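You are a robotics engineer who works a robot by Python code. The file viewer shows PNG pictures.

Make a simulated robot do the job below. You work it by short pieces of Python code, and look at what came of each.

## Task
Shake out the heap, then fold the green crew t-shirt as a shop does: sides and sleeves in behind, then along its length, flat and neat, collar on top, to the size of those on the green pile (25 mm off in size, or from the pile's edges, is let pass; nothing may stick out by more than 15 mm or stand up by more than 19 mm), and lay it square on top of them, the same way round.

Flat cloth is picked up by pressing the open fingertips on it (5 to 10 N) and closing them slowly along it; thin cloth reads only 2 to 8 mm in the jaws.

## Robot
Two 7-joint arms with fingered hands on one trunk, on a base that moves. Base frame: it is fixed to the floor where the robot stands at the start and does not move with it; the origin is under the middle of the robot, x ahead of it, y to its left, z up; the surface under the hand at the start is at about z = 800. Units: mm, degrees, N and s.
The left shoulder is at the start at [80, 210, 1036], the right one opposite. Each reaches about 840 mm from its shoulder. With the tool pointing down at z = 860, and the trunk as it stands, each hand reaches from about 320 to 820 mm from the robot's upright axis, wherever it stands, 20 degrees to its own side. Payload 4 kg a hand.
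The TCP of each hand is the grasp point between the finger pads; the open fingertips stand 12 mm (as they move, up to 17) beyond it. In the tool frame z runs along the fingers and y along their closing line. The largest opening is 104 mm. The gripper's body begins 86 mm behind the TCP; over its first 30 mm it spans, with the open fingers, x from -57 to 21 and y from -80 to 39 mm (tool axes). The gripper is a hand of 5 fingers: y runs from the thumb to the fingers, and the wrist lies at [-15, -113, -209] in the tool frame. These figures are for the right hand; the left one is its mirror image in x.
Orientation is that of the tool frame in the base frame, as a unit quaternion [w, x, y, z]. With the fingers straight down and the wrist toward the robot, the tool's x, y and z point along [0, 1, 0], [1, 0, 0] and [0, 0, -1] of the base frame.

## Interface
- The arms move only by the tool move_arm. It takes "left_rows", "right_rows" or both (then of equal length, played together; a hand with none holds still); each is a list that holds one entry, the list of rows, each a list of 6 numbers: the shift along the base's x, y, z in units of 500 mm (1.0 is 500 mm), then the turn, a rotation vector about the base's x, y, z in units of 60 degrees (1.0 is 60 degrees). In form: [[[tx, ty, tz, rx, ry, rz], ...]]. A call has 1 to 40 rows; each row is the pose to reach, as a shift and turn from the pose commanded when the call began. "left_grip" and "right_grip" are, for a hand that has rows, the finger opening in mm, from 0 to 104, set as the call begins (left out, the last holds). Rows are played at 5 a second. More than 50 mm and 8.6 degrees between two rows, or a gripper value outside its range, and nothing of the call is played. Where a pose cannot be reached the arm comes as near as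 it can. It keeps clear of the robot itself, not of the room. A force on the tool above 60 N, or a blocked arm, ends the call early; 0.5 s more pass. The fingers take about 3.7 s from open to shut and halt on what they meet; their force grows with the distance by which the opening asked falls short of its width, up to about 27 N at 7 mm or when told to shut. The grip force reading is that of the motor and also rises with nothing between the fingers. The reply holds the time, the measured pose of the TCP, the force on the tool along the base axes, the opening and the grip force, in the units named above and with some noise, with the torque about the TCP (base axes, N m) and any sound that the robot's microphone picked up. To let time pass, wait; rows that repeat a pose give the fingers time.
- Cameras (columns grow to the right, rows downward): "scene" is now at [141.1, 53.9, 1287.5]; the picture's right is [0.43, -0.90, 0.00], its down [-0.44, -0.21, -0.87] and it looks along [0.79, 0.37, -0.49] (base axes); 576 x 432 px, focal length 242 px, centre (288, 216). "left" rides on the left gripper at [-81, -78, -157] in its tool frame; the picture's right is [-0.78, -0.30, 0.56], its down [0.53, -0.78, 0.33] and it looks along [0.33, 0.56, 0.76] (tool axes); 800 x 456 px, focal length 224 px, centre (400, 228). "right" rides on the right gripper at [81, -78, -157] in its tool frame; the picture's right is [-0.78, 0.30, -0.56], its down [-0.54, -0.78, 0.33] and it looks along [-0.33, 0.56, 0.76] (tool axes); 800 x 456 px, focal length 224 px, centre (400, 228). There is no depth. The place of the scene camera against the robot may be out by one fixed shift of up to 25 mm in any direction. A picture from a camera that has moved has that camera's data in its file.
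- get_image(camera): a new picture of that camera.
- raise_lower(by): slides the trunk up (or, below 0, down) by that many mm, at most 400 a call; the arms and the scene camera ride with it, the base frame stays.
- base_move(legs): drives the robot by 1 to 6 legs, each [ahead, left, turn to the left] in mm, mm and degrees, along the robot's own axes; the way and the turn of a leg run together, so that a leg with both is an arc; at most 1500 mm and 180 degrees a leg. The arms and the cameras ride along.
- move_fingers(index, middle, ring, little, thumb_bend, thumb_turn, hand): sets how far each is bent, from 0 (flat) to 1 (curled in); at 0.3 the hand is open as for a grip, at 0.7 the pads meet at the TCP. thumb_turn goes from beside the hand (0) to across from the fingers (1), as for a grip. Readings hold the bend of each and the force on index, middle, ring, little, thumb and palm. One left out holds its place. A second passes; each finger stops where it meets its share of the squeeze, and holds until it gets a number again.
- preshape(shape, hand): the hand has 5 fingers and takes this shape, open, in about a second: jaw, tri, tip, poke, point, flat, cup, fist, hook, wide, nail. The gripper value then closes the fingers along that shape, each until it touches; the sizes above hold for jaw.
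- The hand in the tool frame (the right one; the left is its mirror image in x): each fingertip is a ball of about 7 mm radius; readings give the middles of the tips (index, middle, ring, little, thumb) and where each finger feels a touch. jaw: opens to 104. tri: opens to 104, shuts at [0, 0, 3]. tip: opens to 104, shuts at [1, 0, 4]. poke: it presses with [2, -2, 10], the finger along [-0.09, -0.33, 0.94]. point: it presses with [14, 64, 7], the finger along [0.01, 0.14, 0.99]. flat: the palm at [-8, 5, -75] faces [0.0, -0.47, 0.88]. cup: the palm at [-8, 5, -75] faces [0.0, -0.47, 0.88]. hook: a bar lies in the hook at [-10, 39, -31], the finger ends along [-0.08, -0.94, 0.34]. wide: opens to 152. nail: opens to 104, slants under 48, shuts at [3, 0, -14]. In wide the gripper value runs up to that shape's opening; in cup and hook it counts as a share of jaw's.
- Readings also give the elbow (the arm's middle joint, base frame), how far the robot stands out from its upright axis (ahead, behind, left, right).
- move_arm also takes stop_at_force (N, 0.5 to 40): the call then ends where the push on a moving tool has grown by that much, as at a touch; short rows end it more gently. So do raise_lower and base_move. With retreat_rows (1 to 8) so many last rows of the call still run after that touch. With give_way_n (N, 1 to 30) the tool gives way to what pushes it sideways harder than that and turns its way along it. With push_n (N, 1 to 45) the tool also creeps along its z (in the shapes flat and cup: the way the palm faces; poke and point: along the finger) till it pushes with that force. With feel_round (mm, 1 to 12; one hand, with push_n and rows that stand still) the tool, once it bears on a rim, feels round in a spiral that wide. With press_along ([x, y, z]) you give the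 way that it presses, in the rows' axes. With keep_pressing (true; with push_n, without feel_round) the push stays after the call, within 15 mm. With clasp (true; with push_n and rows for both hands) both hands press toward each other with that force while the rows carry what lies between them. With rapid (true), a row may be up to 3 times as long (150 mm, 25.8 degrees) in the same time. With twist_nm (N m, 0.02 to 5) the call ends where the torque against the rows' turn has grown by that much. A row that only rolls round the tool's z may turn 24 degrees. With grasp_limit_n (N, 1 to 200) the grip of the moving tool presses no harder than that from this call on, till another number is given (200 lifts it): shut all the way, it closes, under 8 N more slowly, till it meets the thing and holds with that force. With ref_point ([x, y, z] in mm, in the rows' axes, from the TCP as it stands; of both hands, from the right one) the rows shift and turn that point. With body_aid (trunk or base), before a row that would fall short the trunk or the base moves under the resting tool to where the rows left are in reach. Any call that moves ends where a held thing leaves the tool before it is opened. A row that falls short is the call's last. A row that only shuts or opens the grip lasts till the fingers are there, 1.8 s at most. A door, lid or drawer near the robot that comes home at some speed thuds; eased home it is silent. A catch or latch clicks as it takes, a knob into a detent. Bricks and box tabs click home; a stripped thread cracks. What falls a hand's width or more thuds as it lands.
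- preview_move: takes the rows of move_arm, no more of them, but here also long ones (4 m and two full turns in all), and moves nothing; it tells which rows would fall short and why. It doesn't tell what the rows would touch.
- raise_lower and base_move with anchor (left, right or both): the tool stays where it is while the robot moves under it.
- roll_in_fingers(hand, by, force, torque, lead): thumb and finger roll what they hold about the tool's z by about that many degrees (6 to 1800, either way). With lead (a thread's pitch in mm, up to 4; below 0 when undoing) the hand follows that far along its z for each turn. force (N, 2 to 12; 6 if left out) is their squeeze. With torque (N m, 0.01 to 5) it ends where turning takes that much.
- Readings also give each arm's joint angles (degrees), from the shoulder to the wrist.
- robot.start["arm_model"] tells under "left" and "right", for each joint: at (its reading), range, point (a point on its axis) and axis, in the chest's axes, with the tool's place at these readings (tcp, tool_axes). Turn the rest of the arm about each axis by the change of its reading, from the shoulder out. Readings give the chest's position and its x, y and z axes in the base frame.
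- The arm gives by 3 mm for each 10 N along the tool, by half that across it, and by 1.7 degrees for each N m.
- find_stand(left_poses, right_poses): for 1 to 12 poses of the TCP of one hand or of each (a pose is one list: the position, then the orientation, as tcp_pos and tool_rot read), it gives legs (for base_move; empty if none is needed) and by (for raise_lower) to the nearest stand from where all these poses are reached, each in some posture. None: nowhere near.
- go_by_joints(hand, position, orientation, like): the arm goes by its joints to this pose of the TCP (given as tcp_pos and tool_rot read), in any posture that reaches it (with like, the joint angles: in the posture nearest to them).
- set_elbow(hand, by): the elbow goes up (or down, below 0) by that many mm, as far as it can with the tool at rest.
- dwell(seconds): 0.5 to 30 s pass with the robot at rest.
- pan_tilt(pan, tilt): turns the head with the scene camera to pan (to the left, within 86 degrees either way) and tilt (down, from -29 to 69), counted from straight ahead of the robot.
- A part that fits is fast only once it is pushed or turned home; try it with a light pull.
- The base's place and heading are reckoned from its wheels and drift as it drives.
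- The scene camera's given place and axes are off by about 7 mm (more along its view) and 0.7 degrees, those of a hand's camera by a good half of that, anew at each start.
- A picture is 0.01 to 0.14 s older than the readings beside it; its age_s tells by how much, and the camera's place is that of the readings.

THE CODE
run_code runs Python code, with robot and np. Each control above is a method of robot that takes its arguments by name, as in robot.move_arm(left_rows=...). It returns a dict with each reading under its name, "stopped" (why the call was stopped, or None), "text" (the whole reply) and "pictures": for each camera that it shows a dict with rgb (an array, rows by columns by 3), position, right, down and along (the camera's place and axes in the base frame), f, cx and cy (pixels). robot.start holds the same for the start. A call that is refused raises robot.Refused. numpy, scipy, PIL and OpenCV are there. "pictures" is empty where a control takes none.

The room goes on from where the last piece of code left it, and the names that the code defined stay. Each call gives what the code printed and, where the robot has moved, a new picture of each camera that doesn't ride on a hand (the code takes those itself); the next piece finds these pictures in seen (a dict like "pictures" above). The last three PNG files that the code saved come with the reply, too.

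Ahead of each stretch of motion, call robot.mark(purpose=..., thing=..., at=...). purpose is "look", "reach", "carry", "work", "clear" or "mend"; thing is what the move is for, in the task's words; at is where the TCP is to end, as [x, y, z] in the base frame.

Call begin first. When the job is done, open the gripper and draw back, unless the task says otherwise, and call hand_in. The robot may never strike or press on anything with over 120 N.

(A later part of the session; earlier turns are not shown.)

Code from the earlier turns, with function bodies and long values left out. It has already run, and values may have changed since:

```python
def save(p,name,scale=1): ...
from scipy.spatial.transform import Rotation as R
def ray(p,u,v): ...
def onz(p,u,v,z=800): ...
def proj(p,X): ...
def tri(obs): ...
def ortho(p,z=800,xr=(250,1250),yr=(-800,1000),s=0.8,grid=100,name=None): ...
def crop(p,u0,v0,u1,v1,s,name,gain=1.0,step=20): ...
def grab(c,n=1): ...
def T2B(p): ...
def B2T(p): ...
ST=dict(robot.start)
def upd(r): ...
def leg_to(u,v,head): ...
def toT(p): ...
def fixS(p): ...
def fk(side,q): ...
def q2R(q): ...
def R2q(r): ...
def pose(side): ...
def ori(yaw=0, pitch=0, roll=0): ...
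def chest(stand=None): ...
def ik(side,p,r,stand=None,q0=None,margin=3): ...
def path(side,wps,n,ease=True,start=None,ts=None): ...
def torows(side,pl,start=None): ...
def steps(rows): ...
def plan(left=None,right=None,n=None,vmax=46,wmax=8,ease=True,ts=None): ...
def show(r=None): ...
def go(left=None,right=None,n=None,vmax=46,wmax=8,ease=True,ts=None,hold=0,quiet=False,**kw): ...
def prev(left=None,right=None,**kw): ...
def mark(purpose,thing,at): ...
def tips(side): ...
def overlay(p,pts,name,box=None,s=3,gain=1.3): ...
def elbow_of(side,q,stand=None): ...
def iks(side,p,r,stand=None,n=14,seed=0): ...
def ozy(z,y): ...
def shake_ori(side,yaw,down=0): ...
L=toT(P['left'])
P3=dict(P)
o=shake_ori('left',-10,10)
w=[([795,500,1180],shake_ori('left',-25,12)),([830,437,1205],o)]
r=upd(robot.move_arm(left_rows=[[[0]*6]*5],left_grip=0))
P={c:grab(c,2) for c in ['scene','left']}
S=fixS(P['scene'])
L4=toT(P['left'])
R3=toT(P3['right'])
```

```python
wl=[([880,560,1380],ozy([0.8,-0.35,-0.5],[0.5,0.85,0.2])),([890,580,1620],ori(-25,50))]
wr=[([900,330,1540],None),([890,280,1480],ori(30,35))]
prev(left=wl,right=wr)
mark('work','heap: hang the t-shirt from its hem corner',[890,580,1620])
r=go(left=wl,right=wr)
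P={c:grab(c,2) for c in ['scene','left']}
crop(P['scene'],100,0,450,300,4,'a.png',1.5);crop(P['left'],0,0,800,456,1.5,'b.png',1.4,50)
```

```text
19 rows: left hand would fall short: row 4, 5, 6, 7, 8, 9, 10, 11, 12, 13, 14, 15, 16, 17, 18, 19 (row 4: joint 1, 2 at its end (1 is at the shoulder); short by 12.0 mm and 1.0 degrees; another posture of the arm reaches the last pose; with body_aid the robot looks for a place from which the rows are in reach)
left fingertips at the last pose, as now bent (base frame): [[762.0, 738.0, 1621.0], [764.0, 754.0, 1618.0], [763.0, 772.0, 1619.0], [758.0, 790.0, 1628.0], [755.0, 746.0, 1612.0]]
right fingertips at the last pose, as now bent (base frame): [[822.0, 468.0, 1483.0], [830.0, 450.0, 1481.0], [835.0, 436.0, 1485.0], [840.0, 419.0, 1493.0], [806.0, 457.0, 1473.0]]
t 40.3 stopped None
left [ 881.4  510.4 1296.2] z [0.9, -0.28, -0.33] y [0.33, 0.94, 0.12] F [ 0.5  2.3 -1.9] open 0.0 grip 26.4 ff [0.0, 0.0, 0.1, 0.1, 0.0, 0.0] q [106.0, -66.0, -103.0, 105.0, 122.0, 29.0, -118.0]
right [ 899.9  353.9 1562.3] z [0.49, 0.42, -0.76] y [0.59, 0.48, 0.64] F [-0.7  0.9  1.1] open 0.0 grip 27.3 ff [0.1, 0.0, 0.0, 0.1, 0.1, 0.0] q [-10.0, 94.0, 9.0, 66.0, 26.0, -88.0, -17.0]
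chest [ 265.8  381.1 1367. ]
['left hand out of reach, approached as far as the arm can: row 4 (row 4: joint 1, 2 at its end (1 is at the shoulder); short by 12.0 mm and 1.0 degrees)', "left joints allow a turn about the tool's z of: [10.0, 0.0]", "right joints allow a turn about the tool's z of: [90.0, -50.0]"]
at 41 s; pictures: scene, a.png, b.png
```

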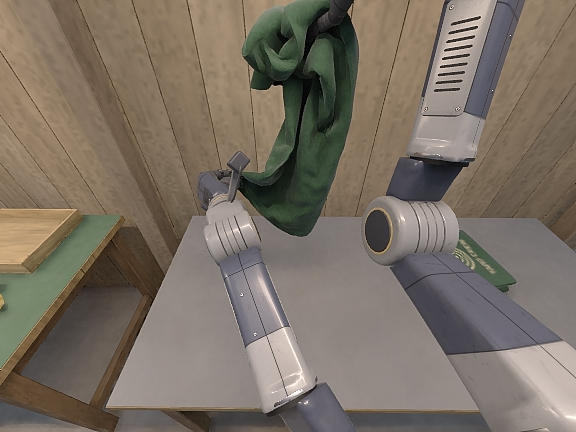

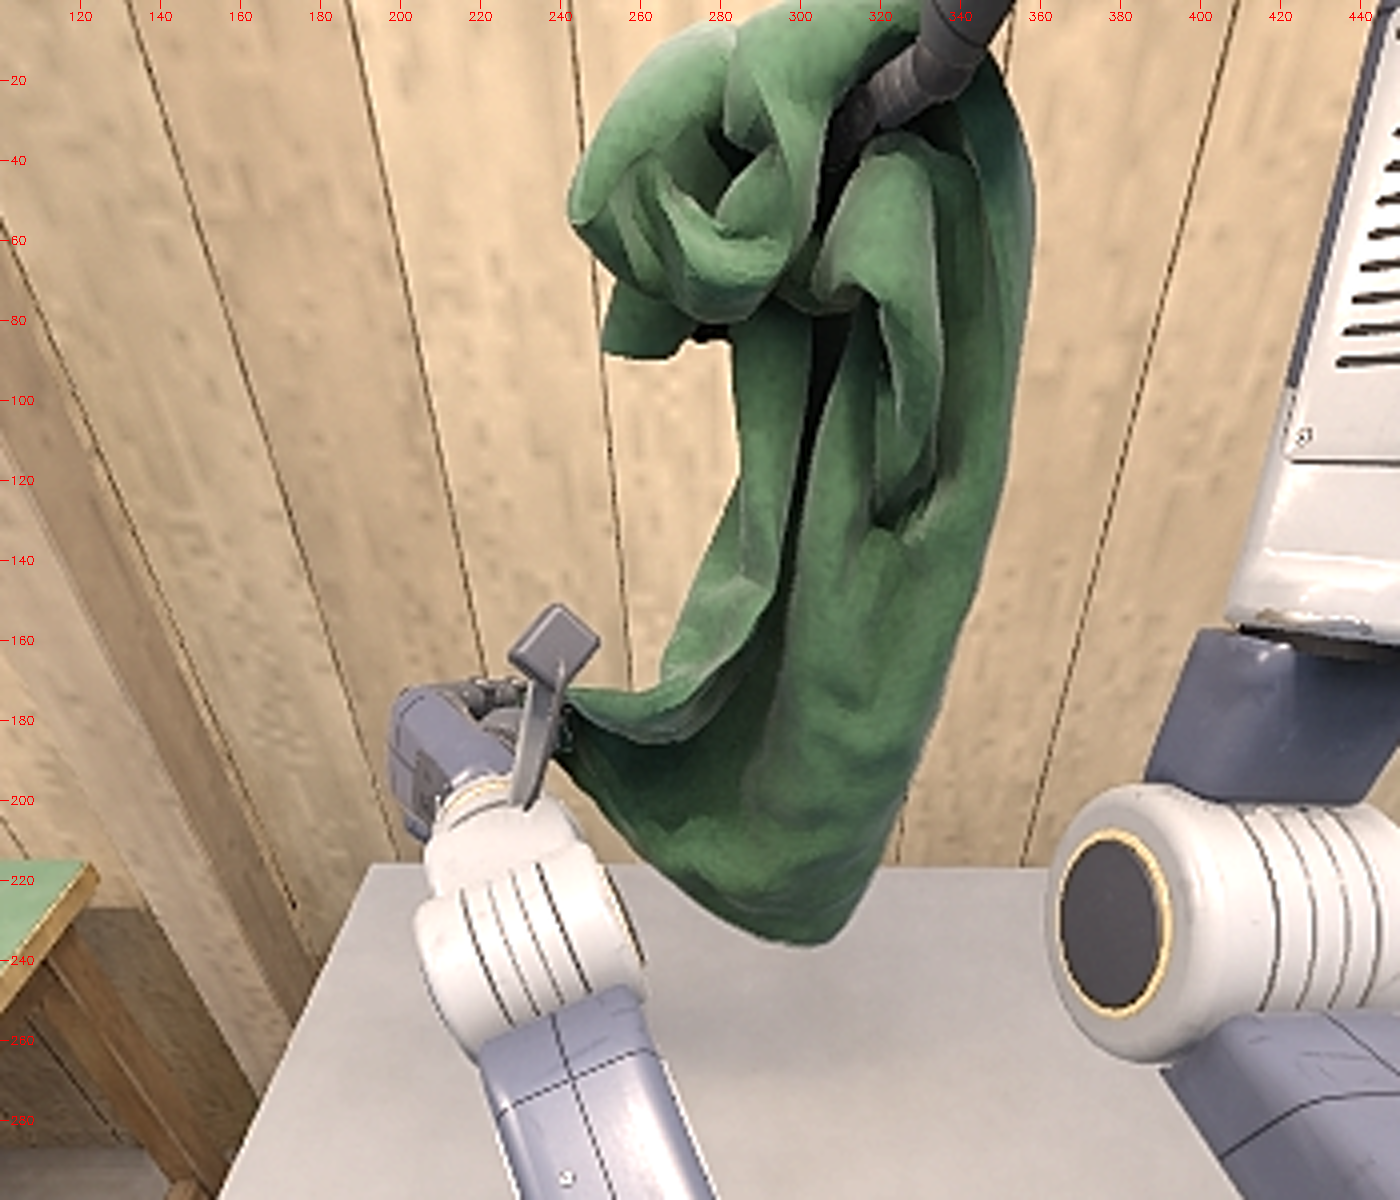

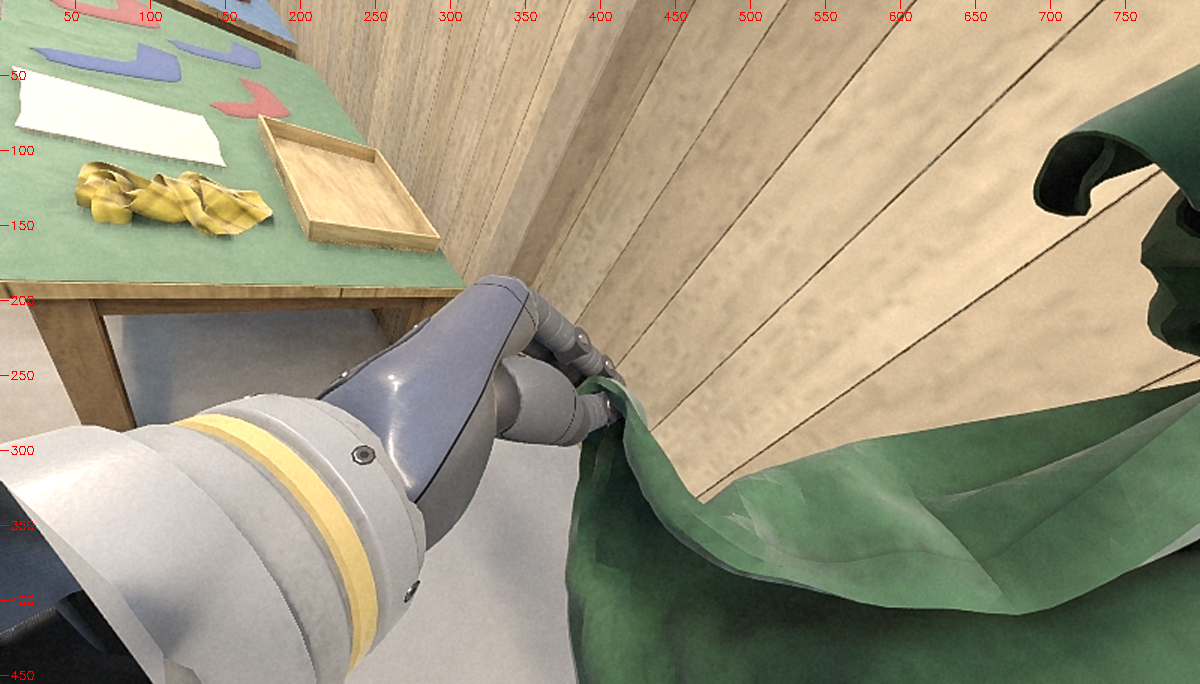

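```python
print(B2T(ST['left_elbow']))
for q,e in sorted(iks('left',*pose('left'),n=30),key=lambda a:a[1][1]): print(np.round(q),e)
print()
for q,e in sorted(iks('left',[890,580,1620],ori(-25,50),n=16),key=lambda a:a[1][1]): print(np.round(q),e)
```

```text
[ 399.  326. 1242.]
[-73. 100. 104. 105.  20. -11. -46.] [ 412.8  303.2 1423.3]
[-75.  76.  85. 105. -53. -21.  48.] [ 400.9  304.9 1292.3]
[-62.  45.  53. 105. -55. -48.  82.] [ 426.4  403.6 1147.5]
[-61.  45.  52. 105. -55. -49.  82.] [ 426.9  405.  1146.5]
[-58.  42.  47. 105. 126.  51. -96.] [ 431.9  419.9 1136.7]
[-54.  40.  41. 105. 127.  54. -93.] [ 438.   437.5 1127.1]
[-51.  38.  36. 105. 128.  57. -91.] [ 442.9  451.3 1120.9]
[-43.  35.  26. 105. 130.  61. -87.] [ 452.4  477.3 1112. ]
[-39.  34.  22. 105. -49. -62.  95.] [ 456.5  488.1 1109.3]
[-37.  34.  18. 105. -48. -64.  96.] [ 459.6  496.2 1107.6]
[-26.  33.   4. 105. 135.  68. -79.] [ 472.   528.  1104.1]
[-19.  33.  -4. 105. 136.  71. -77.] [ 478.7  544.9 1104.1]
[-17.  33.  -6. 105. -43. -71. 104.] [ 481.   550.6 1104.4]
[-16.  33.  -8. 105. -43. -72. 104.] [ 482.2  553.5 1104.6]
[-15.  33.  -9. 105. -43. -72. 105.] [ 483.4  556.4 1104.9]
[ -4.  35. -23. 105. 141.  76. -70.] [ 496.8  588.6 1110.4]
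[ -2.  35. -26. 105. 142.  77. -69.] [ 499.7  595.3 1112.2]
[ -1.  36. -28. 105. -38. -78. 112.] [ 501.7  600.1 1113.7]
[  19.  119. -123.  105.   33.  -82. -162.] [ 578.2  693.2 1520.8]
[  25.  107. -111.  105. -156.   88.    7.] [ 588.1  731.7 1463.6]

[-26. 121.  64.  70. 150.  87. 123.] [ 569.7  460.7 1514. ]
[-22. 114.  54.  70. 161.  90. 130.] [ 595.7  475.4 1479.2]
[-20. 113.  52.  70. -16. -91. -48.] [ 601.1  480.4 1471.2]
[-10. 103.  35.  70.   4. -92. -35.] [ 631.4  531.4 1419.1]
[  2.  97.  18.  70.  23. -89. -22.] [ 641.   598.9 1385.1]
[  4.  97.  17.  70.  25. -89. -20.] [ 640.8  606.1 1382.8]
[  7.  96.  12.  70.  30. -87. -17.] [ 639.3  626.  1377.8]
[ 17.  95.  -2.  70.  44. -81.  -9.] [ 627.   682.3 1372.6]
[ 18.  95.  -2.  70.  44. -80.  -9.] [ 625.9  685.8 1372.8]
[ 25.  96. -13.  70.  54. -75.  -3.] [ 608.7  726.2 1378.7]
[ 26.  96. -13.  70.  55. -75.  -3.] [ 608.4  726.9 1378.8]
at 41 s; pictures: none, as the robot has not moved
```

```python
def jpath(side,q1,n=10):
    c,Rc=chest();q0=np.array(ST[side+'_joint angles'])
    for t in np.linspace(0,1,n+1):
        a,b,pts=fk(side,q0+(np.array(q1)-q0)*t);print(round(t,1),c+Rc@a,np.round((Rc@b)[:,2],2).tolist(),'elbow',c+Rc@pts[3])
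tl=([880,520,1760],ori(-25,60))
q,e=ik('left',*tl,q0=np.array([17,95,-2,70,44,-81,-9.]));print(q,e)
jpath('left',q)
tl=([890,580,1500],ori(-25,50))
q,e=ik('left',*tl,q0=np.array([17,95,-2,70,44,-81,-9.]));print(q,e)
jpath('left',q)
```

```text
[ 10.2 113.8  -4.4  52.9  39.4 -70.1  -5.1] 0.00022562089340629984
0.0 [ 879.   508.9 1297.6] [0.9, -0.28, -0.33] elbow [ 400.9  323.4 1241.8]
0.1 [ 864.1  482.4 1178.3] [0.85, -0.24, -0.47] elbow [ 348.9  366.6 1166.3]
0.2 [ 845.9  495.4 1086.8] [0.81, -0.21, -0.55] elbow [ 314.5  438.4 1109.2]
0.3 [ 841.6  539.8 1031.7] [0.77, -0.2, -0.6] elbow [ 307.7  527.  1075.4]
0.4 [ 860.8  601.1 1021.8] [0.74, -0.19, -0.65] elbow [ 332.   617.1 1068.3]
0.5 [ 903.4  659.5 1064.1] [0.71, -0.15, -0.69] elbow [ 384.   693.2 1088.5]
0.6 [ 957.   694.2 1159.1] [0.71, -0.1, -0.7] elbow [ 453.8  742.8 1134.6]
0.7 [ 999.8  691.5 1296.5] [0.73, -0.08, -0.68] elbow [ 526.9  759.1 1202.6]
0.8 [1009.   651.5 1457.3] [0.77, -0.1, -0.63] elbow [ 587.2  742.2 1286.6]
0.9 [ 969.7  587.6 1618.5] [0.79, -0.2, -0.57] elbow [ 620.7  699.6 1378.8]
1.0 [ 880.  520. 1760.] [0.78, -0.37, -0.5] elbow [ 618.2  644.5 1470.4]
[ 17.5  72.3  -2.   88.6  43.9 -77.7 -11.6] 0.0002094911598207699
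0.0 [ 879.   508.9 1297.6] [0.9, -0.28, -0.33] elbow [ 400.9  323.4 1241.8]
0.1 [ 860.3  501.2 1212.1] [0.89, -0.22, -0.4] elbow [ 353.7  352.9 1183. ]
0.2 [ 841.9  508.6 1154.6] [0.88, -0.2, -0.43] elbow [ 317.9  402.  1133.9]
0.3 [ 831.2  524.7 1121.2] [0.87, -0.24, -0.44] elbow [ 299.7  465.1 1097.1]
0.4 [ 831.   545.9 1108.6] [0.83, -0.29, -0.47] elbow [ 303.1  534.4 1074.5]
0.5 [ 842.1  570.  1117.4] [0.78, -0.34, -0.53] elbow [ 328.5  601.4 1067.4]
0.6 [ 862.8  593.1 1150.6] [0.72, -0.34, -0.6] elbow [ 373.3  657.5 1076.4]
0.7 [ 887.5  609.  1210.6] [0.69, -0.3, -0.66] elbow [ 431.9  696.  1101.4]
0.8 [ 906.8  612.1 1295. ] [0.68, -0.27, -0.68] elbow [ 496.4  712.4 1141.3]
0.9 [ 909.9  601.2 1395.5] [0.69, -0.27, -0.68] elbow [ 557.7  705.7 1194.3]
1.0 [ 890.  580. 1500.] [0.69, -0.32, -0.64] elbow [ 606.5  678.1 1257.6]
at 41 s; pictures: none, as the robot has not moved
```

```python
for a,b in [(([830,620,1130],shake_ori('left',-50,20)),([850,700,1300],ori(-35,55))),
            (([850,600,1150],shake_ori('left',-45,30)),([850,680,1300],ori(-35,50))),
            (([850,620,1120],ori(-30,45)),([870,640,1400],ori(-30,50))),
            (([860,600,1200],shake_ori('left',-50,30)),([870,640,1400],ori(-35,50))),
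            (([830,640,1130],shake_ori('left',-55,30)),([850,660,1250],ori(-50,50)))]:
    try: prev(left=[a,b,([880,560,1650],ori(-30,55))])
    except Exception as e: print(e)
```

```text
33 rows: left hand would fall short: row 2, 3, 4, 5, 6, 7, 8, 9, 10, 11, 12, 13, 14, 15, 16, 17, 18, 19, 20, 21, 22, 23, 24, 25, 26, 27, 28, 29, 30, 31, 32, 33 (row 2: joint 1, 2 at its end (1 is at the shoulder); short by 11.0 mm and 2.0 degrees; another posture of the arm reaches the last pose; with body_aid the robot looks for a place from which the rows are in reach)
left fingertips at the last pose, as now bent (base frame): [[755.0, 716.0, 1651.0], [759.0, 732.0, 1649.0], [760.0, 749.0, 1650.0], [755.0, 768.0, 1658.0], [750.0, 724.0, 1642.0]]
31 rows: left hand would fall short: row 2, 3, 4, 5, 6, 7, 8, 9, 10, 11, 12, 13, 14, 15, 16, 17, 18, 19, 20, 21, 22, 23, 24, 25, 26, 27, 28, 29, 30, 31 (row 2: joint 1, 2 at its end (1 is at the shoulder); short by 33.0 mm and 4.0 degrees; another posture of the arm reaches the last pose; with body_aid the robot looks for a place from which the rows are in reach)
left fingertips at the last pose, as now bent (base frame): [[755.0, 716.0, 1651.0], [759.0, 732.0, 1649.0], [760.0, 749.0, 1650.0], [755.0, 768.0, 1658.0], [750.0, 724.0, 1642.0]]
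34 rows: left hand would fall short: row 5, 6, 7, 8, 9, 10, 11, 12, 13, 14, 15, 16, 17, 18, 19, 20, 21, 22, 23, 24, 25, 26, 27, 28, 29, 30, 31, 32, 33, 34 (row 5: joint 1, 5 at its end (1 is at the shoulder); short by 22.0 mm and 6.0 degrees; another posture of the arm reaches the last pose; with body_aid the robot looks for a place from which the rows are in reach)
left fingertips at the last pose, as now bent (base frame): [[755.0, 716.0, 1651.0], [759.0, 732.0, 1649.0], [760.0, 749.0, 1650.0], [755.0, 768.0, 1658.0], [750.0, 724.0, 1642.0]]
26 rows: left hand would fall short: row 1, 2, 3, 4, 5, 6, 7, 8, 9, 10, 11, 12, 13, 14, 15, 16, 17, 18, 19, 20, 21, 22, 23, 24, 25, 26 (row 1: joint 1, 2 at its end (1 is at the shoulder); short by 7.0 mm and 1.0 degrees; another posture of the arm reaches the last pose; with body_aid the robot looks for a place from which the rows are in reach)
left fingertips at the last pose, as now bent (base frame): [[755.0, 716.0, 1651.0], [759.0, 732.0, 1649.0], [760.0, 749.0, 1650.0], [755.0, 768.0, 1658.0], [750.0, 724.0, 1642.0]]
36 rows: left hand would fall short: row 2, 3, 4, 5, 6, 7, 8, 9, 10, 11, 12, 13, 14, 15, 16, 17, 18, 19, 20, 21, 22, 23, 24, 25, 26, 27, 28, 29, 30, 31, 32, 33, 34, 35, 36 (row 2: joint 1, 2 at its end (1 is at the shoulder); short by 33.0 mm and 4.0 degrees; another posture of the arm reaches the last pose; with body_aid the robot looks for a place from which the rows are in reach)
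left fingertips at the last pose, as now bent (base frame): [[755.0, 716.0, 1651.0], [759.0, 732.0, 1649.0], [760.0, 749.0, 1650.0], [755.0, 768.0, 1658.0], [750.0, 724.0, 1642.0]]
at 41 s; pictures: scene
```

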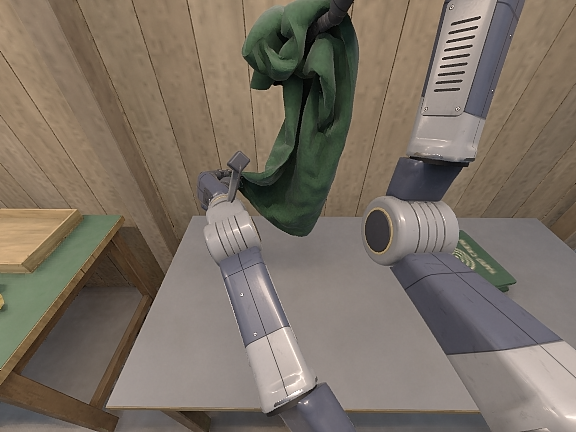

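```python
def jposes(side,q1,ts,q0=None):
    c,Rc=chest();q0=np.array(ST[side+'_joint angles'] if q0 is None else q0);out=[]
    for t in ts:
        a,b,pts=fk(side,q0+(np.array(q1)-q0)*t);out.append((c+Rc@a,R.from_matrix(Rc@b)))
    return out
def ok(o):
    t=robot.preview_move(**o)['text'];return 'every row is in reach' in t,t.split('\n')[0]
w=jposes('left',q,np.linspace(.1,1,10))
print(ok(plan(left=w)))
print(ok(plan(left=w[:5])))
qm=np.array([60,5,-50,95,80,-30,-60.])
jpath('left',qm,5)
```

```text
(True, 'every row is in reach')
(True, 'every row is in reach')
0.0 [ 879.   508.9 1297.6] [0.9, -0.28, -0.33] elbow [ 400.9  323.4 1241.8]
0.2 [ 860.6  498.9 1210.6] [0.89, -0.22, -0.4] elbow [ 352.1  353.9 1181.6]
0.4 [ 842.1  502.8 1151.4] [0.88, -0.22, -0.41] elbow [ 315.6  405.2 1131.6]
0.6 [ 830.4  515.5 1114.3] [0.85, -0.28, -0.43] elbow [ 298.5  470.8 1094.7]
0.8 [ 828.7  535.9 1096.4] [0.79, -0.36, -0.49] elbow [ 304.5  542.2 1073. ]
1.0 [ 839.1  563.1 1100.3] [0.71, -0.39, -0.58] elbow [ 333.9  609.7 1067.6]
at 41 s; pictures: scene
```

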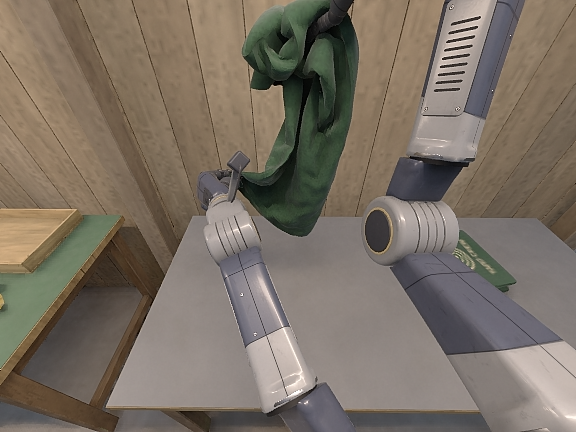

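```python
def play(o,quiet=False,check=True,**kw):
    if check:
        good,t=ok(o)
        if not good: raise RuntimeError(t)
    r=upd(robot.move_arm(**o,**kw))
    if not quiet: show(r)
    return r
def go(left=None,right=None,n=None,vmax=46,wmax=8,ease=True,ts=None,hold=0,quiet=False,check=True,**kw):
    o=plan(left,right,n,vmax,wmax,ease,ts)
    for k in o: o[k][0]+= [o[k][0][-1]]*hold
    return play(o,quiet,check,**kw)
WJ=w
mark('mend','left arm posture, with the t-shirt held',WJ[4][0])
r=go(left=WJ[:5],right=[([900,310,1260],ori(30,15))])
```

```text
t 45.1 stopped None
left [ 841.6  569.7 1117.6] z [0.78, -0.33, -0.53] y [0.58, 0.04, 0.82] F [-0.6  0.2 -1.7] open 0.0 grip 26.9 ff [0.1, 0.0, 0.0, 0.0, 0.0, 0.0] q [34.0, 2.0, -24.0, 98.0, 80.0, -26.0, -64.0]
right [ 900.3  308.7 1259.7] z [0.22, 0.13, -0.97] y [0.84, 0.48, 0.26] F [-1.2  0.8 -0.2] open 0.0 grip 27.1 ff [0.0, 0.0, 0.0, 0.0, 0.0, 0.0] q [-7.0, 58.0, 3.0, 82.0, 17.0, -91.0, -17.0]
chest [ 265.5  381.9 1366.7]
["left joints allow a turn about the tool's z of: [320.0, -10.0]", "right joints allow a turn about the tool's z of: [150.0, -100.0]"]
at 45 s; pictures: scene
```

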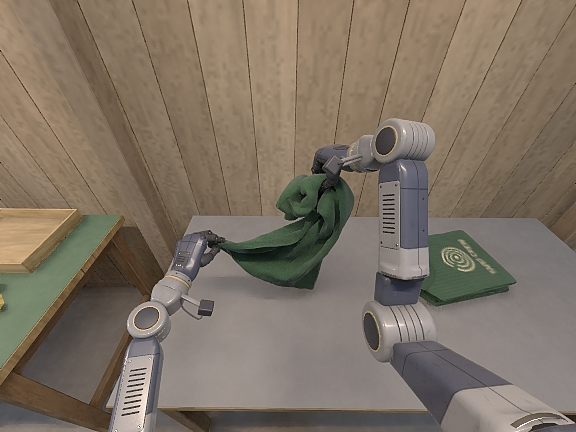

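```python
wl=WJ[5:]+[([880,520,1770],ori(-25,60))]
o=plan(left=wl);n=len(o['left_rows'][0]);print(n)
pl=path('right',[([880,260,1300],ori(30,15)),([780,130,1300],ori(30,35))],n-4)
rows=[[0]*6]*4+torows('right',pl)
o['right_rows']=[rows]
print(steps(rows))
mark('work','heap: hang the t-shirt from its hem corner',wl[-1][0])
r=play(o,right_grip=70)
P={c:grab(c,2) for c in ['scene','right']}
crop(P['scene'],100,0,450,350,3,'a.png',1.5);crop(P['right'],0,0,800,456,1.5,'b.png',1.4,50)
```

```text
19
(np.float64(19.365268937440295), np.float64(2.1295819582093065))
Traceback (most recent call last):
  File "code22", line 9, in <module>
    r=play(o,right_grip=70)
  File "code21", line 5, in play
    if not good: raise RuntimeError(t)
                 ^^^^^^^^^^^^^^^^^^^^^
RuntimeError: left hand would fall short: row 18, 19 (row 18: the arm would meet the robot's body; short by 18.0 mm and 1.0 degrees; the last pose is in reach with the trunk moved by 50.0 mm; with body_aid the robot looks for a place from which the rows are in reach)
at 46 s; pictures: scene
```

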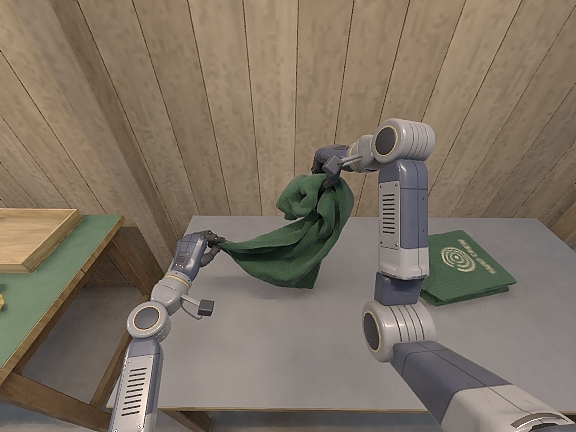

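```python
for top in [([890,540,1770],ori(-25,75)),([890,580,1770],ori(-20,75)),([890,580,1720],ori(-20,75))]:
    wl=WJ[5:]+[top]
    o=plan(left=wl);n=len(o['left_rows'][0])
    pl=path('right',[([880,260,1300],ori(30,15)),([780,130,1300],ori(30,35))],n-4)
    o['right_rows']=[[[0]*6]*4+torows('right',pl)]
    g,t=ok(o);print(n,t)
    if g:break
if g:
    mark('work','heap: hang the t-shirt from its hem corner',wl[-1][0])
    r=play(o,right_grip=70)
    P={c:grab(c,2) for c in ['scene','right']}
    crop(P['scene'],100,0,450,350,3,'a.png',1.5);crop(P['right'],0,0,800,456,1.5,'b.png',1.4,50)
```

```text
18 every row is in reach
t 50.0 stopped None
left [ 890.7  539.8 1769.9] z [0.87, -0.41, -0.26] y [0.23, -0.11, 0.97] F [ 0.5  2.6 -2.9] open 0.0 grip 27.2 ff [0.1, 0.0, 0.0, 0.0, 0.0, 0.0] q [17.0, 105.0, -12.0, 62.0, 49.0, -51.0, -2.0]
right [ 779.9  130.3 1300.1] z [0.5, 0.29, -0.82] y [0.71, 0.41, 0.58] F [0.6 1.5 1.9] open 68.3 grip 0.1 ff [0.0, 0.0, 0.0, 0.1, 0.1, 0.0] q [12.0, 45.0, 25.0, 112.0, 46.0, -106.0, -33.0]
chest [ 265.9  381.4 1366.1]
["left joints allow a turn about the tool's z of: [30.0, -60.0]", "right joints allow a turn about the tool's z of: [190.0, -170.0]"]
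at 51 s; pictures: scene, a.png, b.png
```

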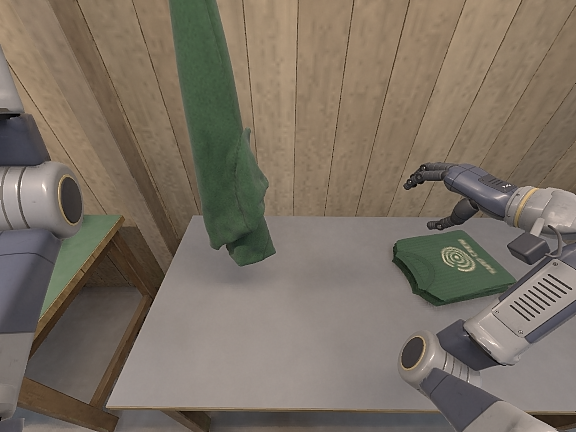

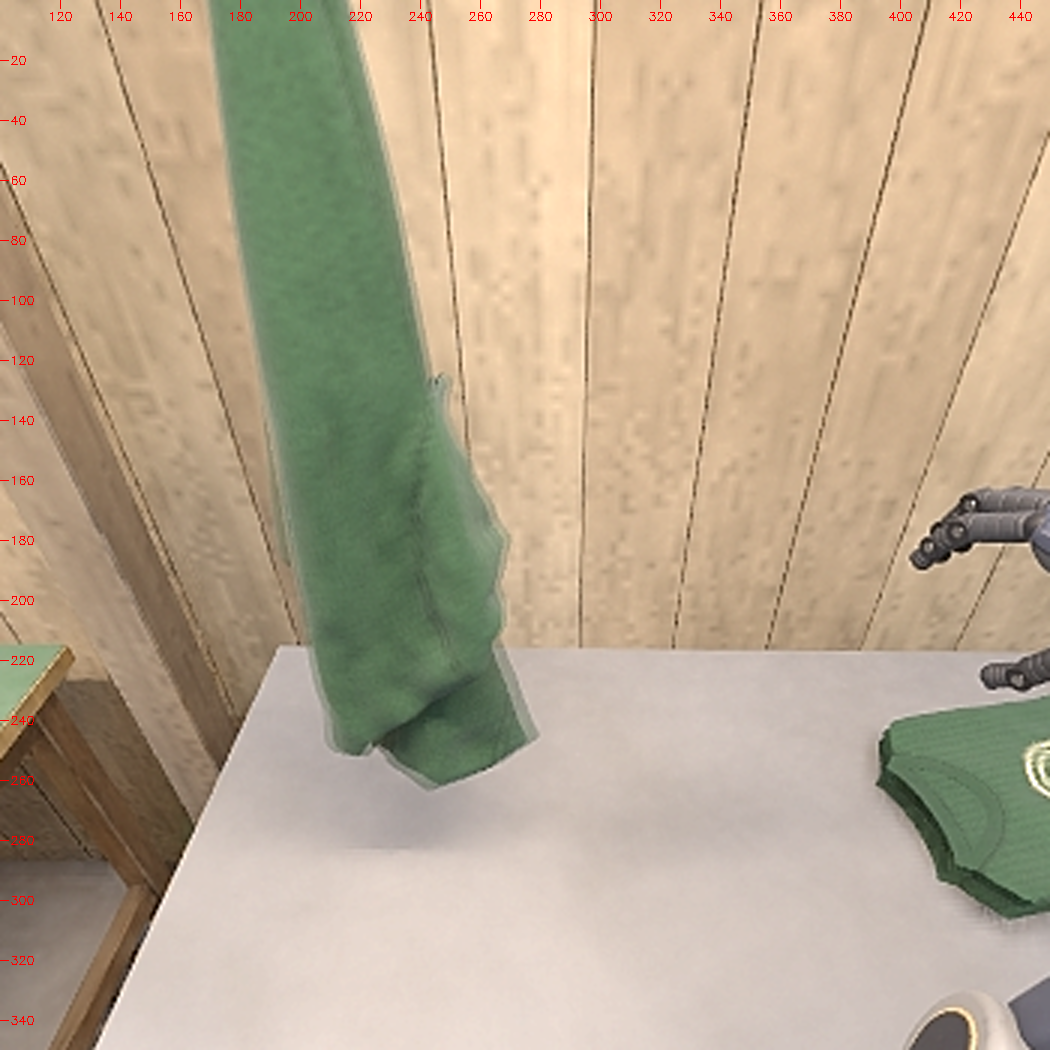

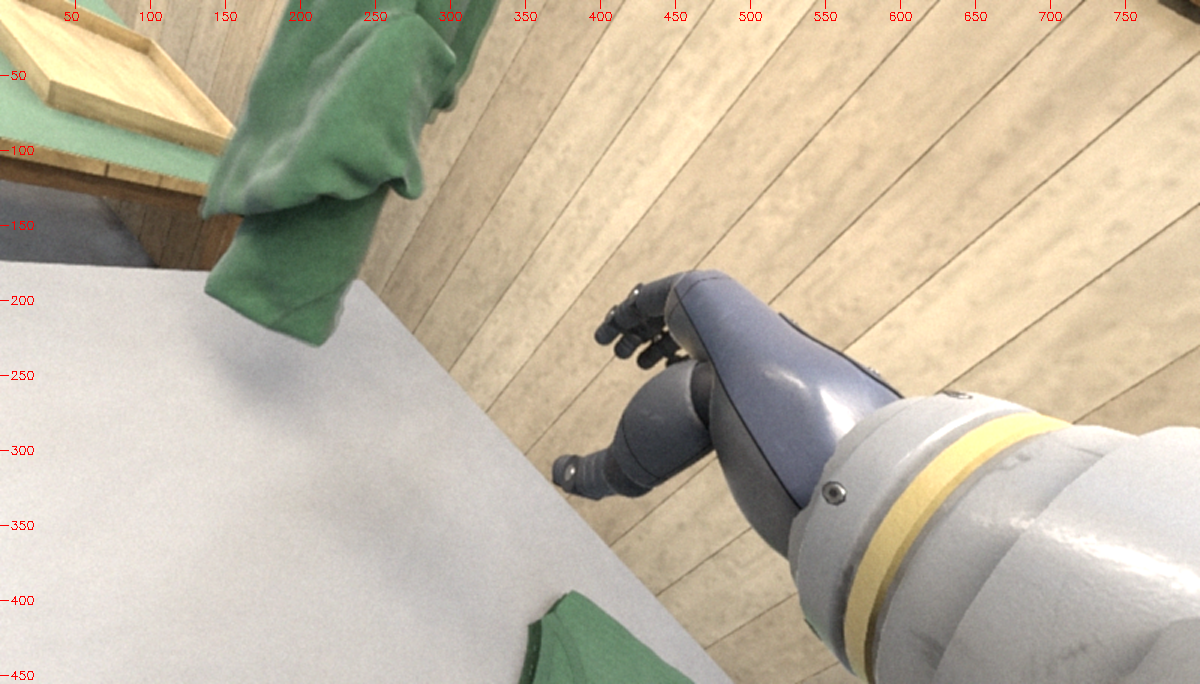

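```python
r=upd(robot.dwell(seconds=1.5))
P={c:grab(c,1) for c in ['scene','right','left']}
P5=dict(P)
crop(P['scene'],150,60,330,290,5,'a.png',1.7);crop(P['right'],100,0,380,260,4,'b.png',1.7);crop(P['left'],0,0,800,456,1.5,'c.png',1.4,50)
```

```text
at 56 s; pictures: scene, a.png, b.png, c.png
```

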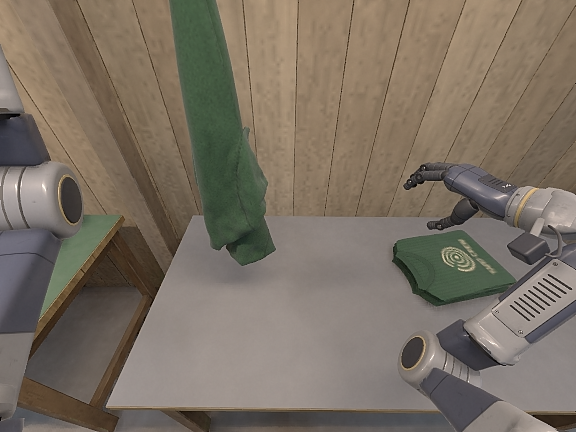

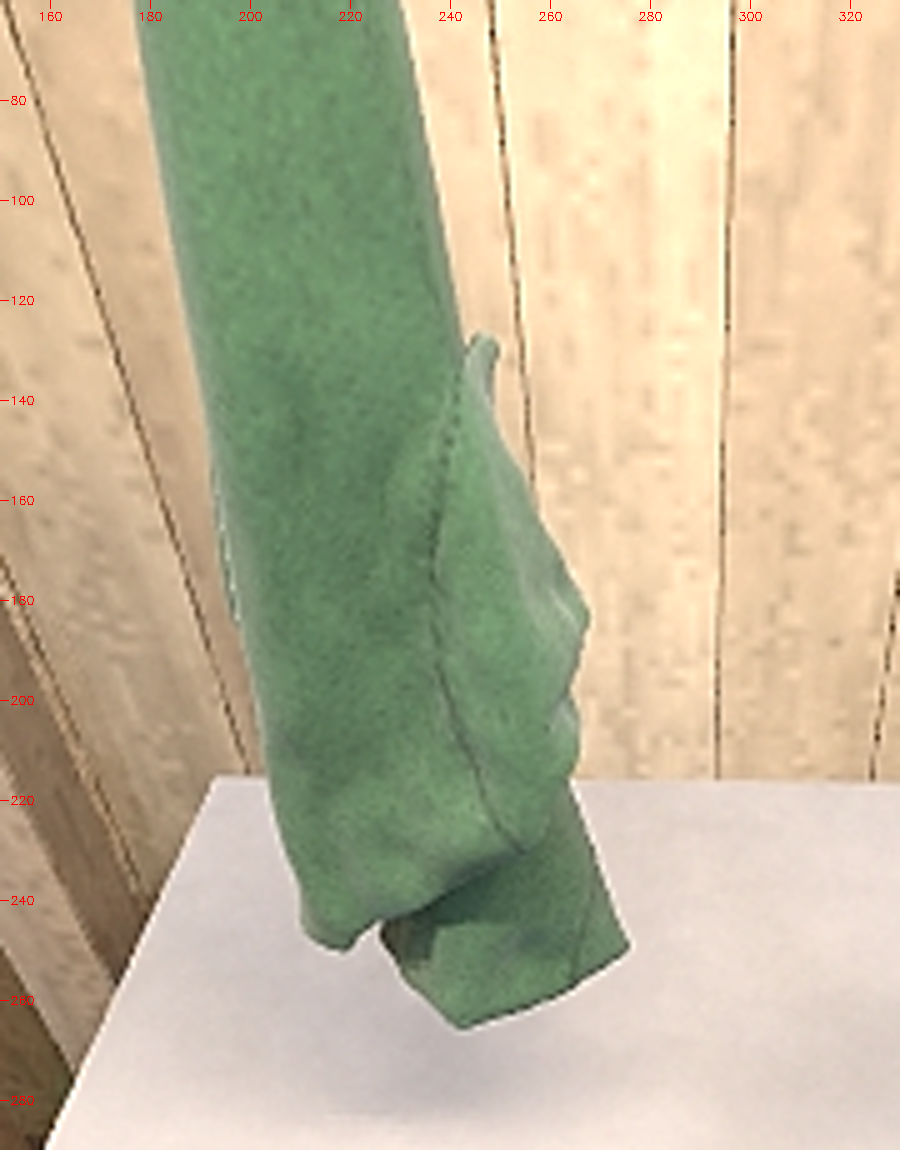

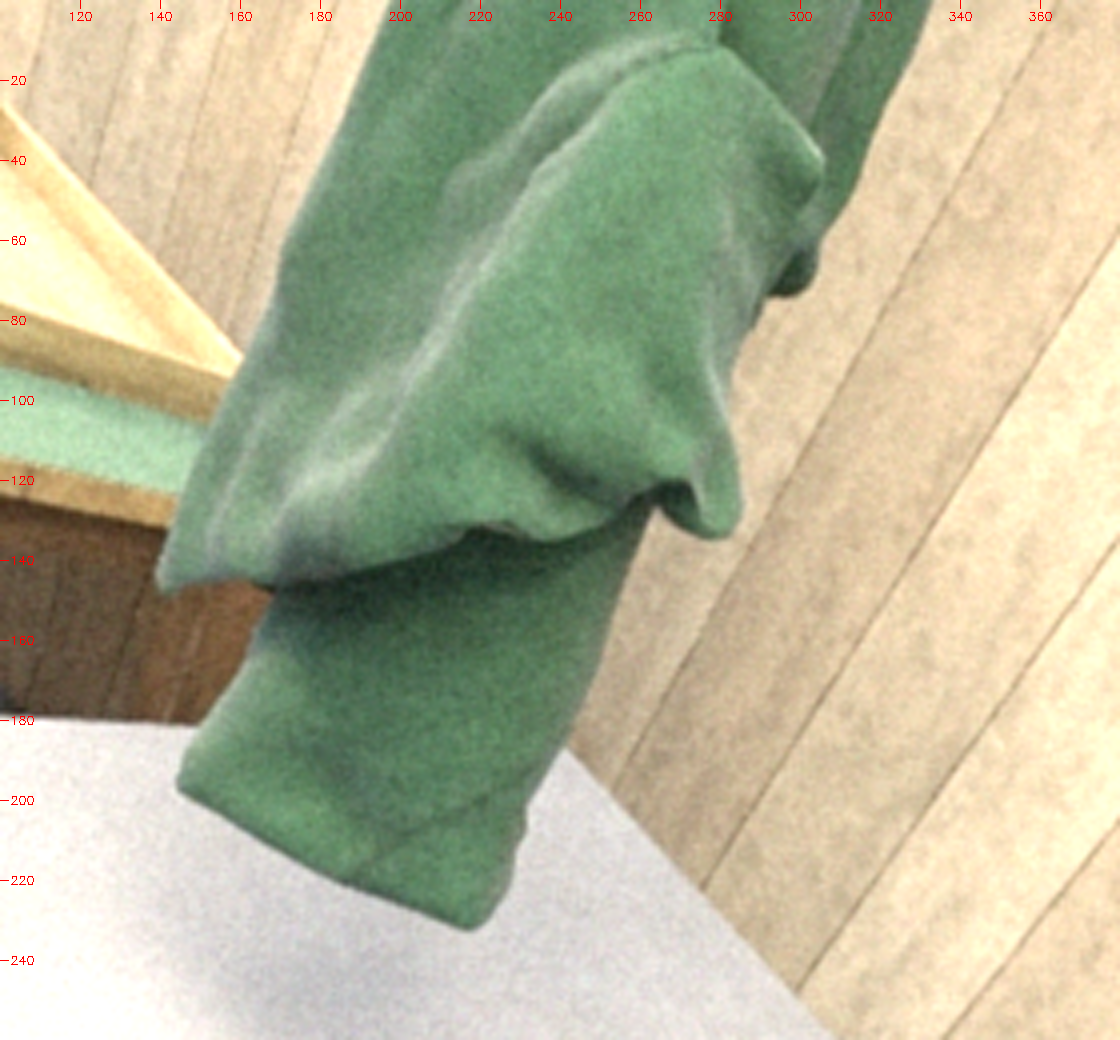

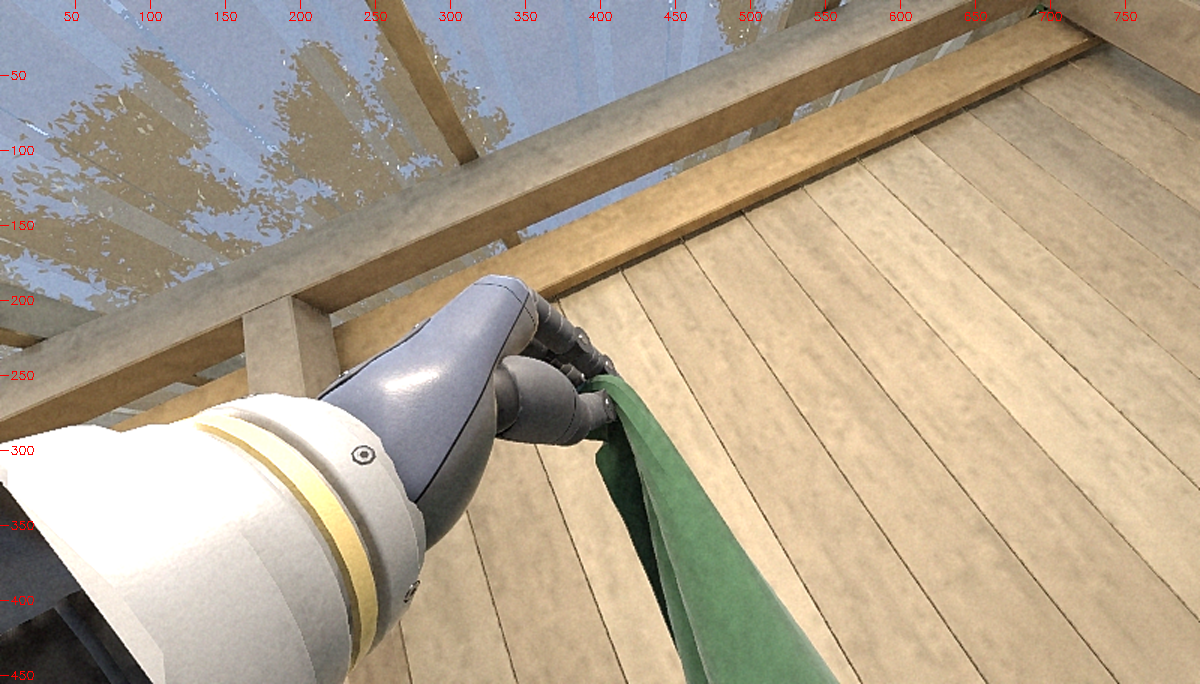

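```python
S=fixS(P5['scene']);Rr=toT(P5['right']);A=pose('left')[0]
K={}
for nm,(a,b) in dict(armpit=((242.5,132),(279,12)),slv_low=((248,128),(305,40)),slv_top=((267.5,183),(284,132)),mid=((265,211),(238,135)),shoulder=((255,231),(168,147)),neck=((218,250),(141,147)),far1=((242.5,265.5),(145,196)),far2=((276,249),(218,232)),farseam=((264.5,257),(187,220))).items():
    X,e=tri([(S,*a),(Rr,*b)]);K[nm]=X;print(nm,X,round(e[0],1),'from hand',round(np.linalg.norm(X-A)))
```

```text
armpit [ 868.5  479.9 1403. ] 3.2 from hand 373
slv_low [ 911.9  474.9 1396.6] 0.4 from hand 380
slv_top [ 923.5  442.7 1258. ] 4.3 from hand 522
mid [ 856.   445.2 1227.4] 5.9 from hand 552
shoulder [ 810.4  468.7 1183.3] 10.6 from hand 597
neck [ 832.3  575.8 1102.5] 0.4 from hand 671
far1 [ 825.3  517.3 1046.9] 0.4 from hand 727
far2 [ 892.9  428.7 1037. ] 0.2 from hand 742
farseam [ 857.4  459.6 1043.3] 0.4 from hand 732
at 56 s; pictures: none, as the robot has not moved
```

```python
wl=[([820,460,1660],ori(-92,62))]
wr=[([770,190,1170],shake_ori('right',70,15))]
print(ik('left',*wl[-1]),ik('right',*wr[-1]))
mark('reach','sleeve of the t-shirt',wr[-1][0])
r=go(left=wl,right=wr,n=16,hold=8,right_grip=50)
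P={c:grab(c,1) for c in ['scene','right']}
crop(P['scene'],150,60,400,360,4,'a.png',1.7);crop(P['right'],0,0,800,456,2,'b.png',1.5,50)
```

```text
(array([  9.1, 112.7,  16.1,  14.4,  88.8, -97.7, -51.1]), 0.018006842016545257) (array([ -7.4,   9.3,  40.6, 107.7,  62.2, -74.7,  20.6]), 0.0007240260868811425)
t 61.7 stopped None
left [ 819.5  460.2 1659.6] z [-0.03, -0.88, -0.47] y [-0.01, -0.47, 0.88] F [ 1.7  1.1 -0.3] open 0.0 grip 27.1 ff [0.0, 0.1, 0.0, 0.0, 0.1, 0.0] q [10.0, 112.0, 7.0, 17.0, 98.0, -96.0, -49.0]
right [ 769.7  189.7 1170.3] z [0.33, 0.91, -0.26] y [0.94, -0.34, 0.01] F [-0.9  1.8  5.3] open 50.7 grip 0.0 ff [0.1, 0.0, 0.0, 0.0, 0.0, 0.0] q [-12.0, 10.0, 47.0, 108.0, 62.0, -76.0, 19.0]
chest [ 265.7  381.7 1366.5]
["left joints allow a turn about the tool's z of: [0.0, -80.0]", "right joints allow a turn about the tool's z of: [60.0, -180.0]"]
at 62 s; pictures: scene, a.png, b.png
```

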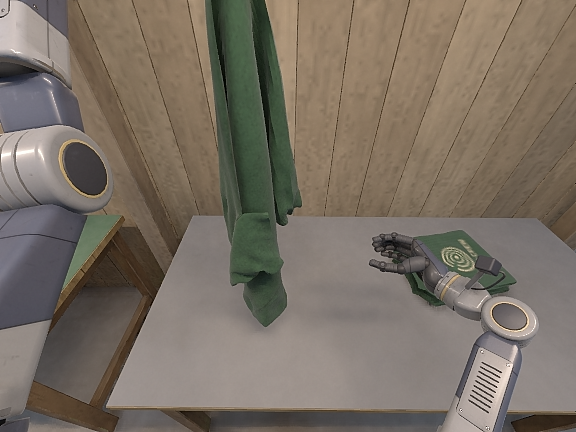

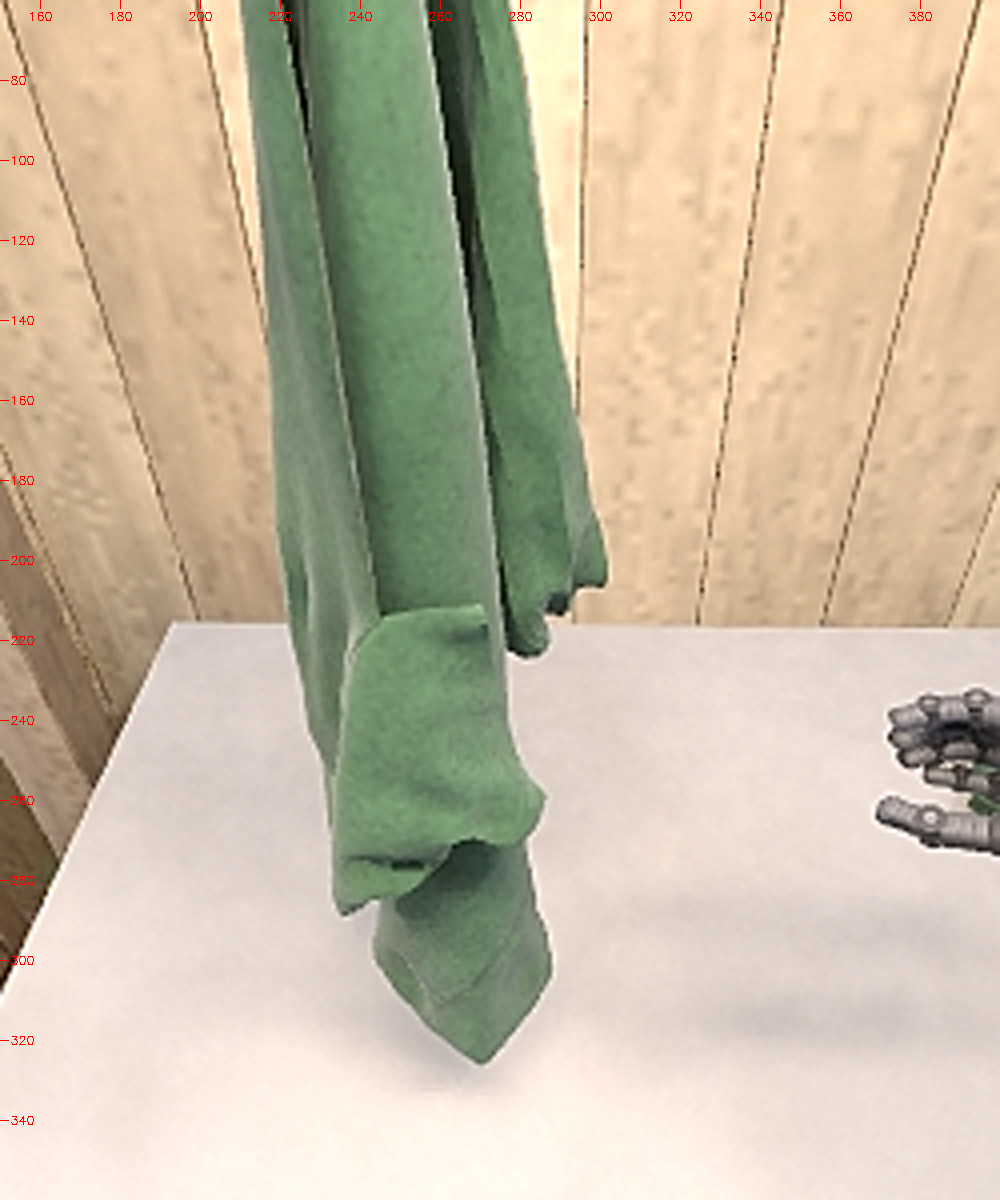

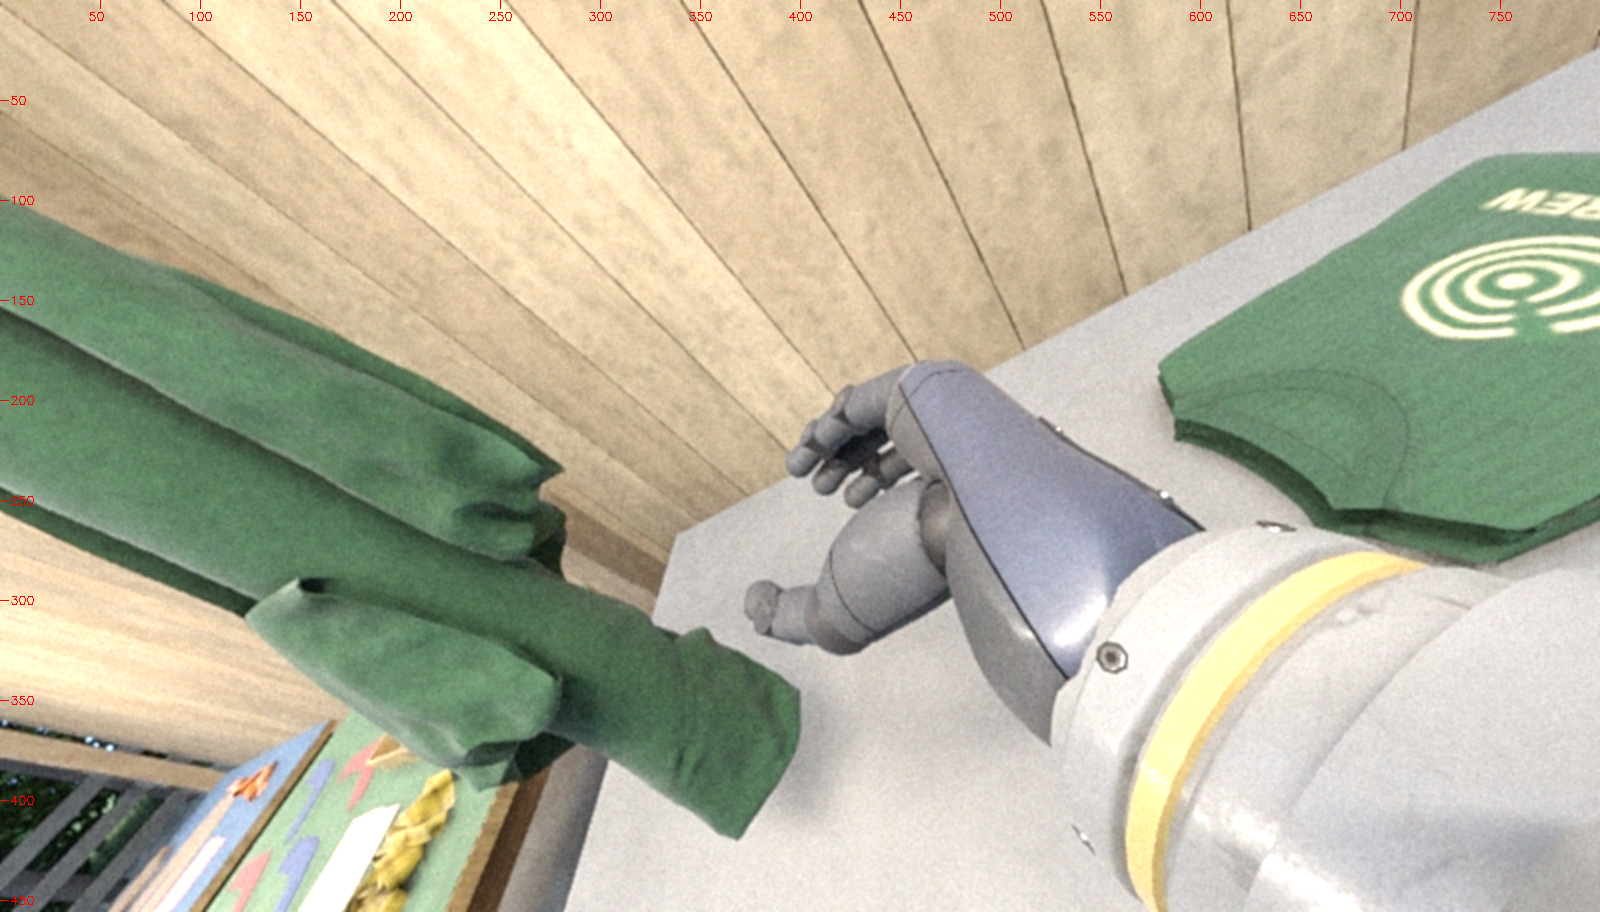

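```python
P={c:grab(c,1) for c in ['scene','right']};P6=dict(P)
crop(P['scene'],210,190,320,335,7,'a.png',1.7,10);crop(P['right'],100,260,340,420,6,'b.png',1.9,10)
```

```text
at 64 s; pictures: a.png, b.png
```

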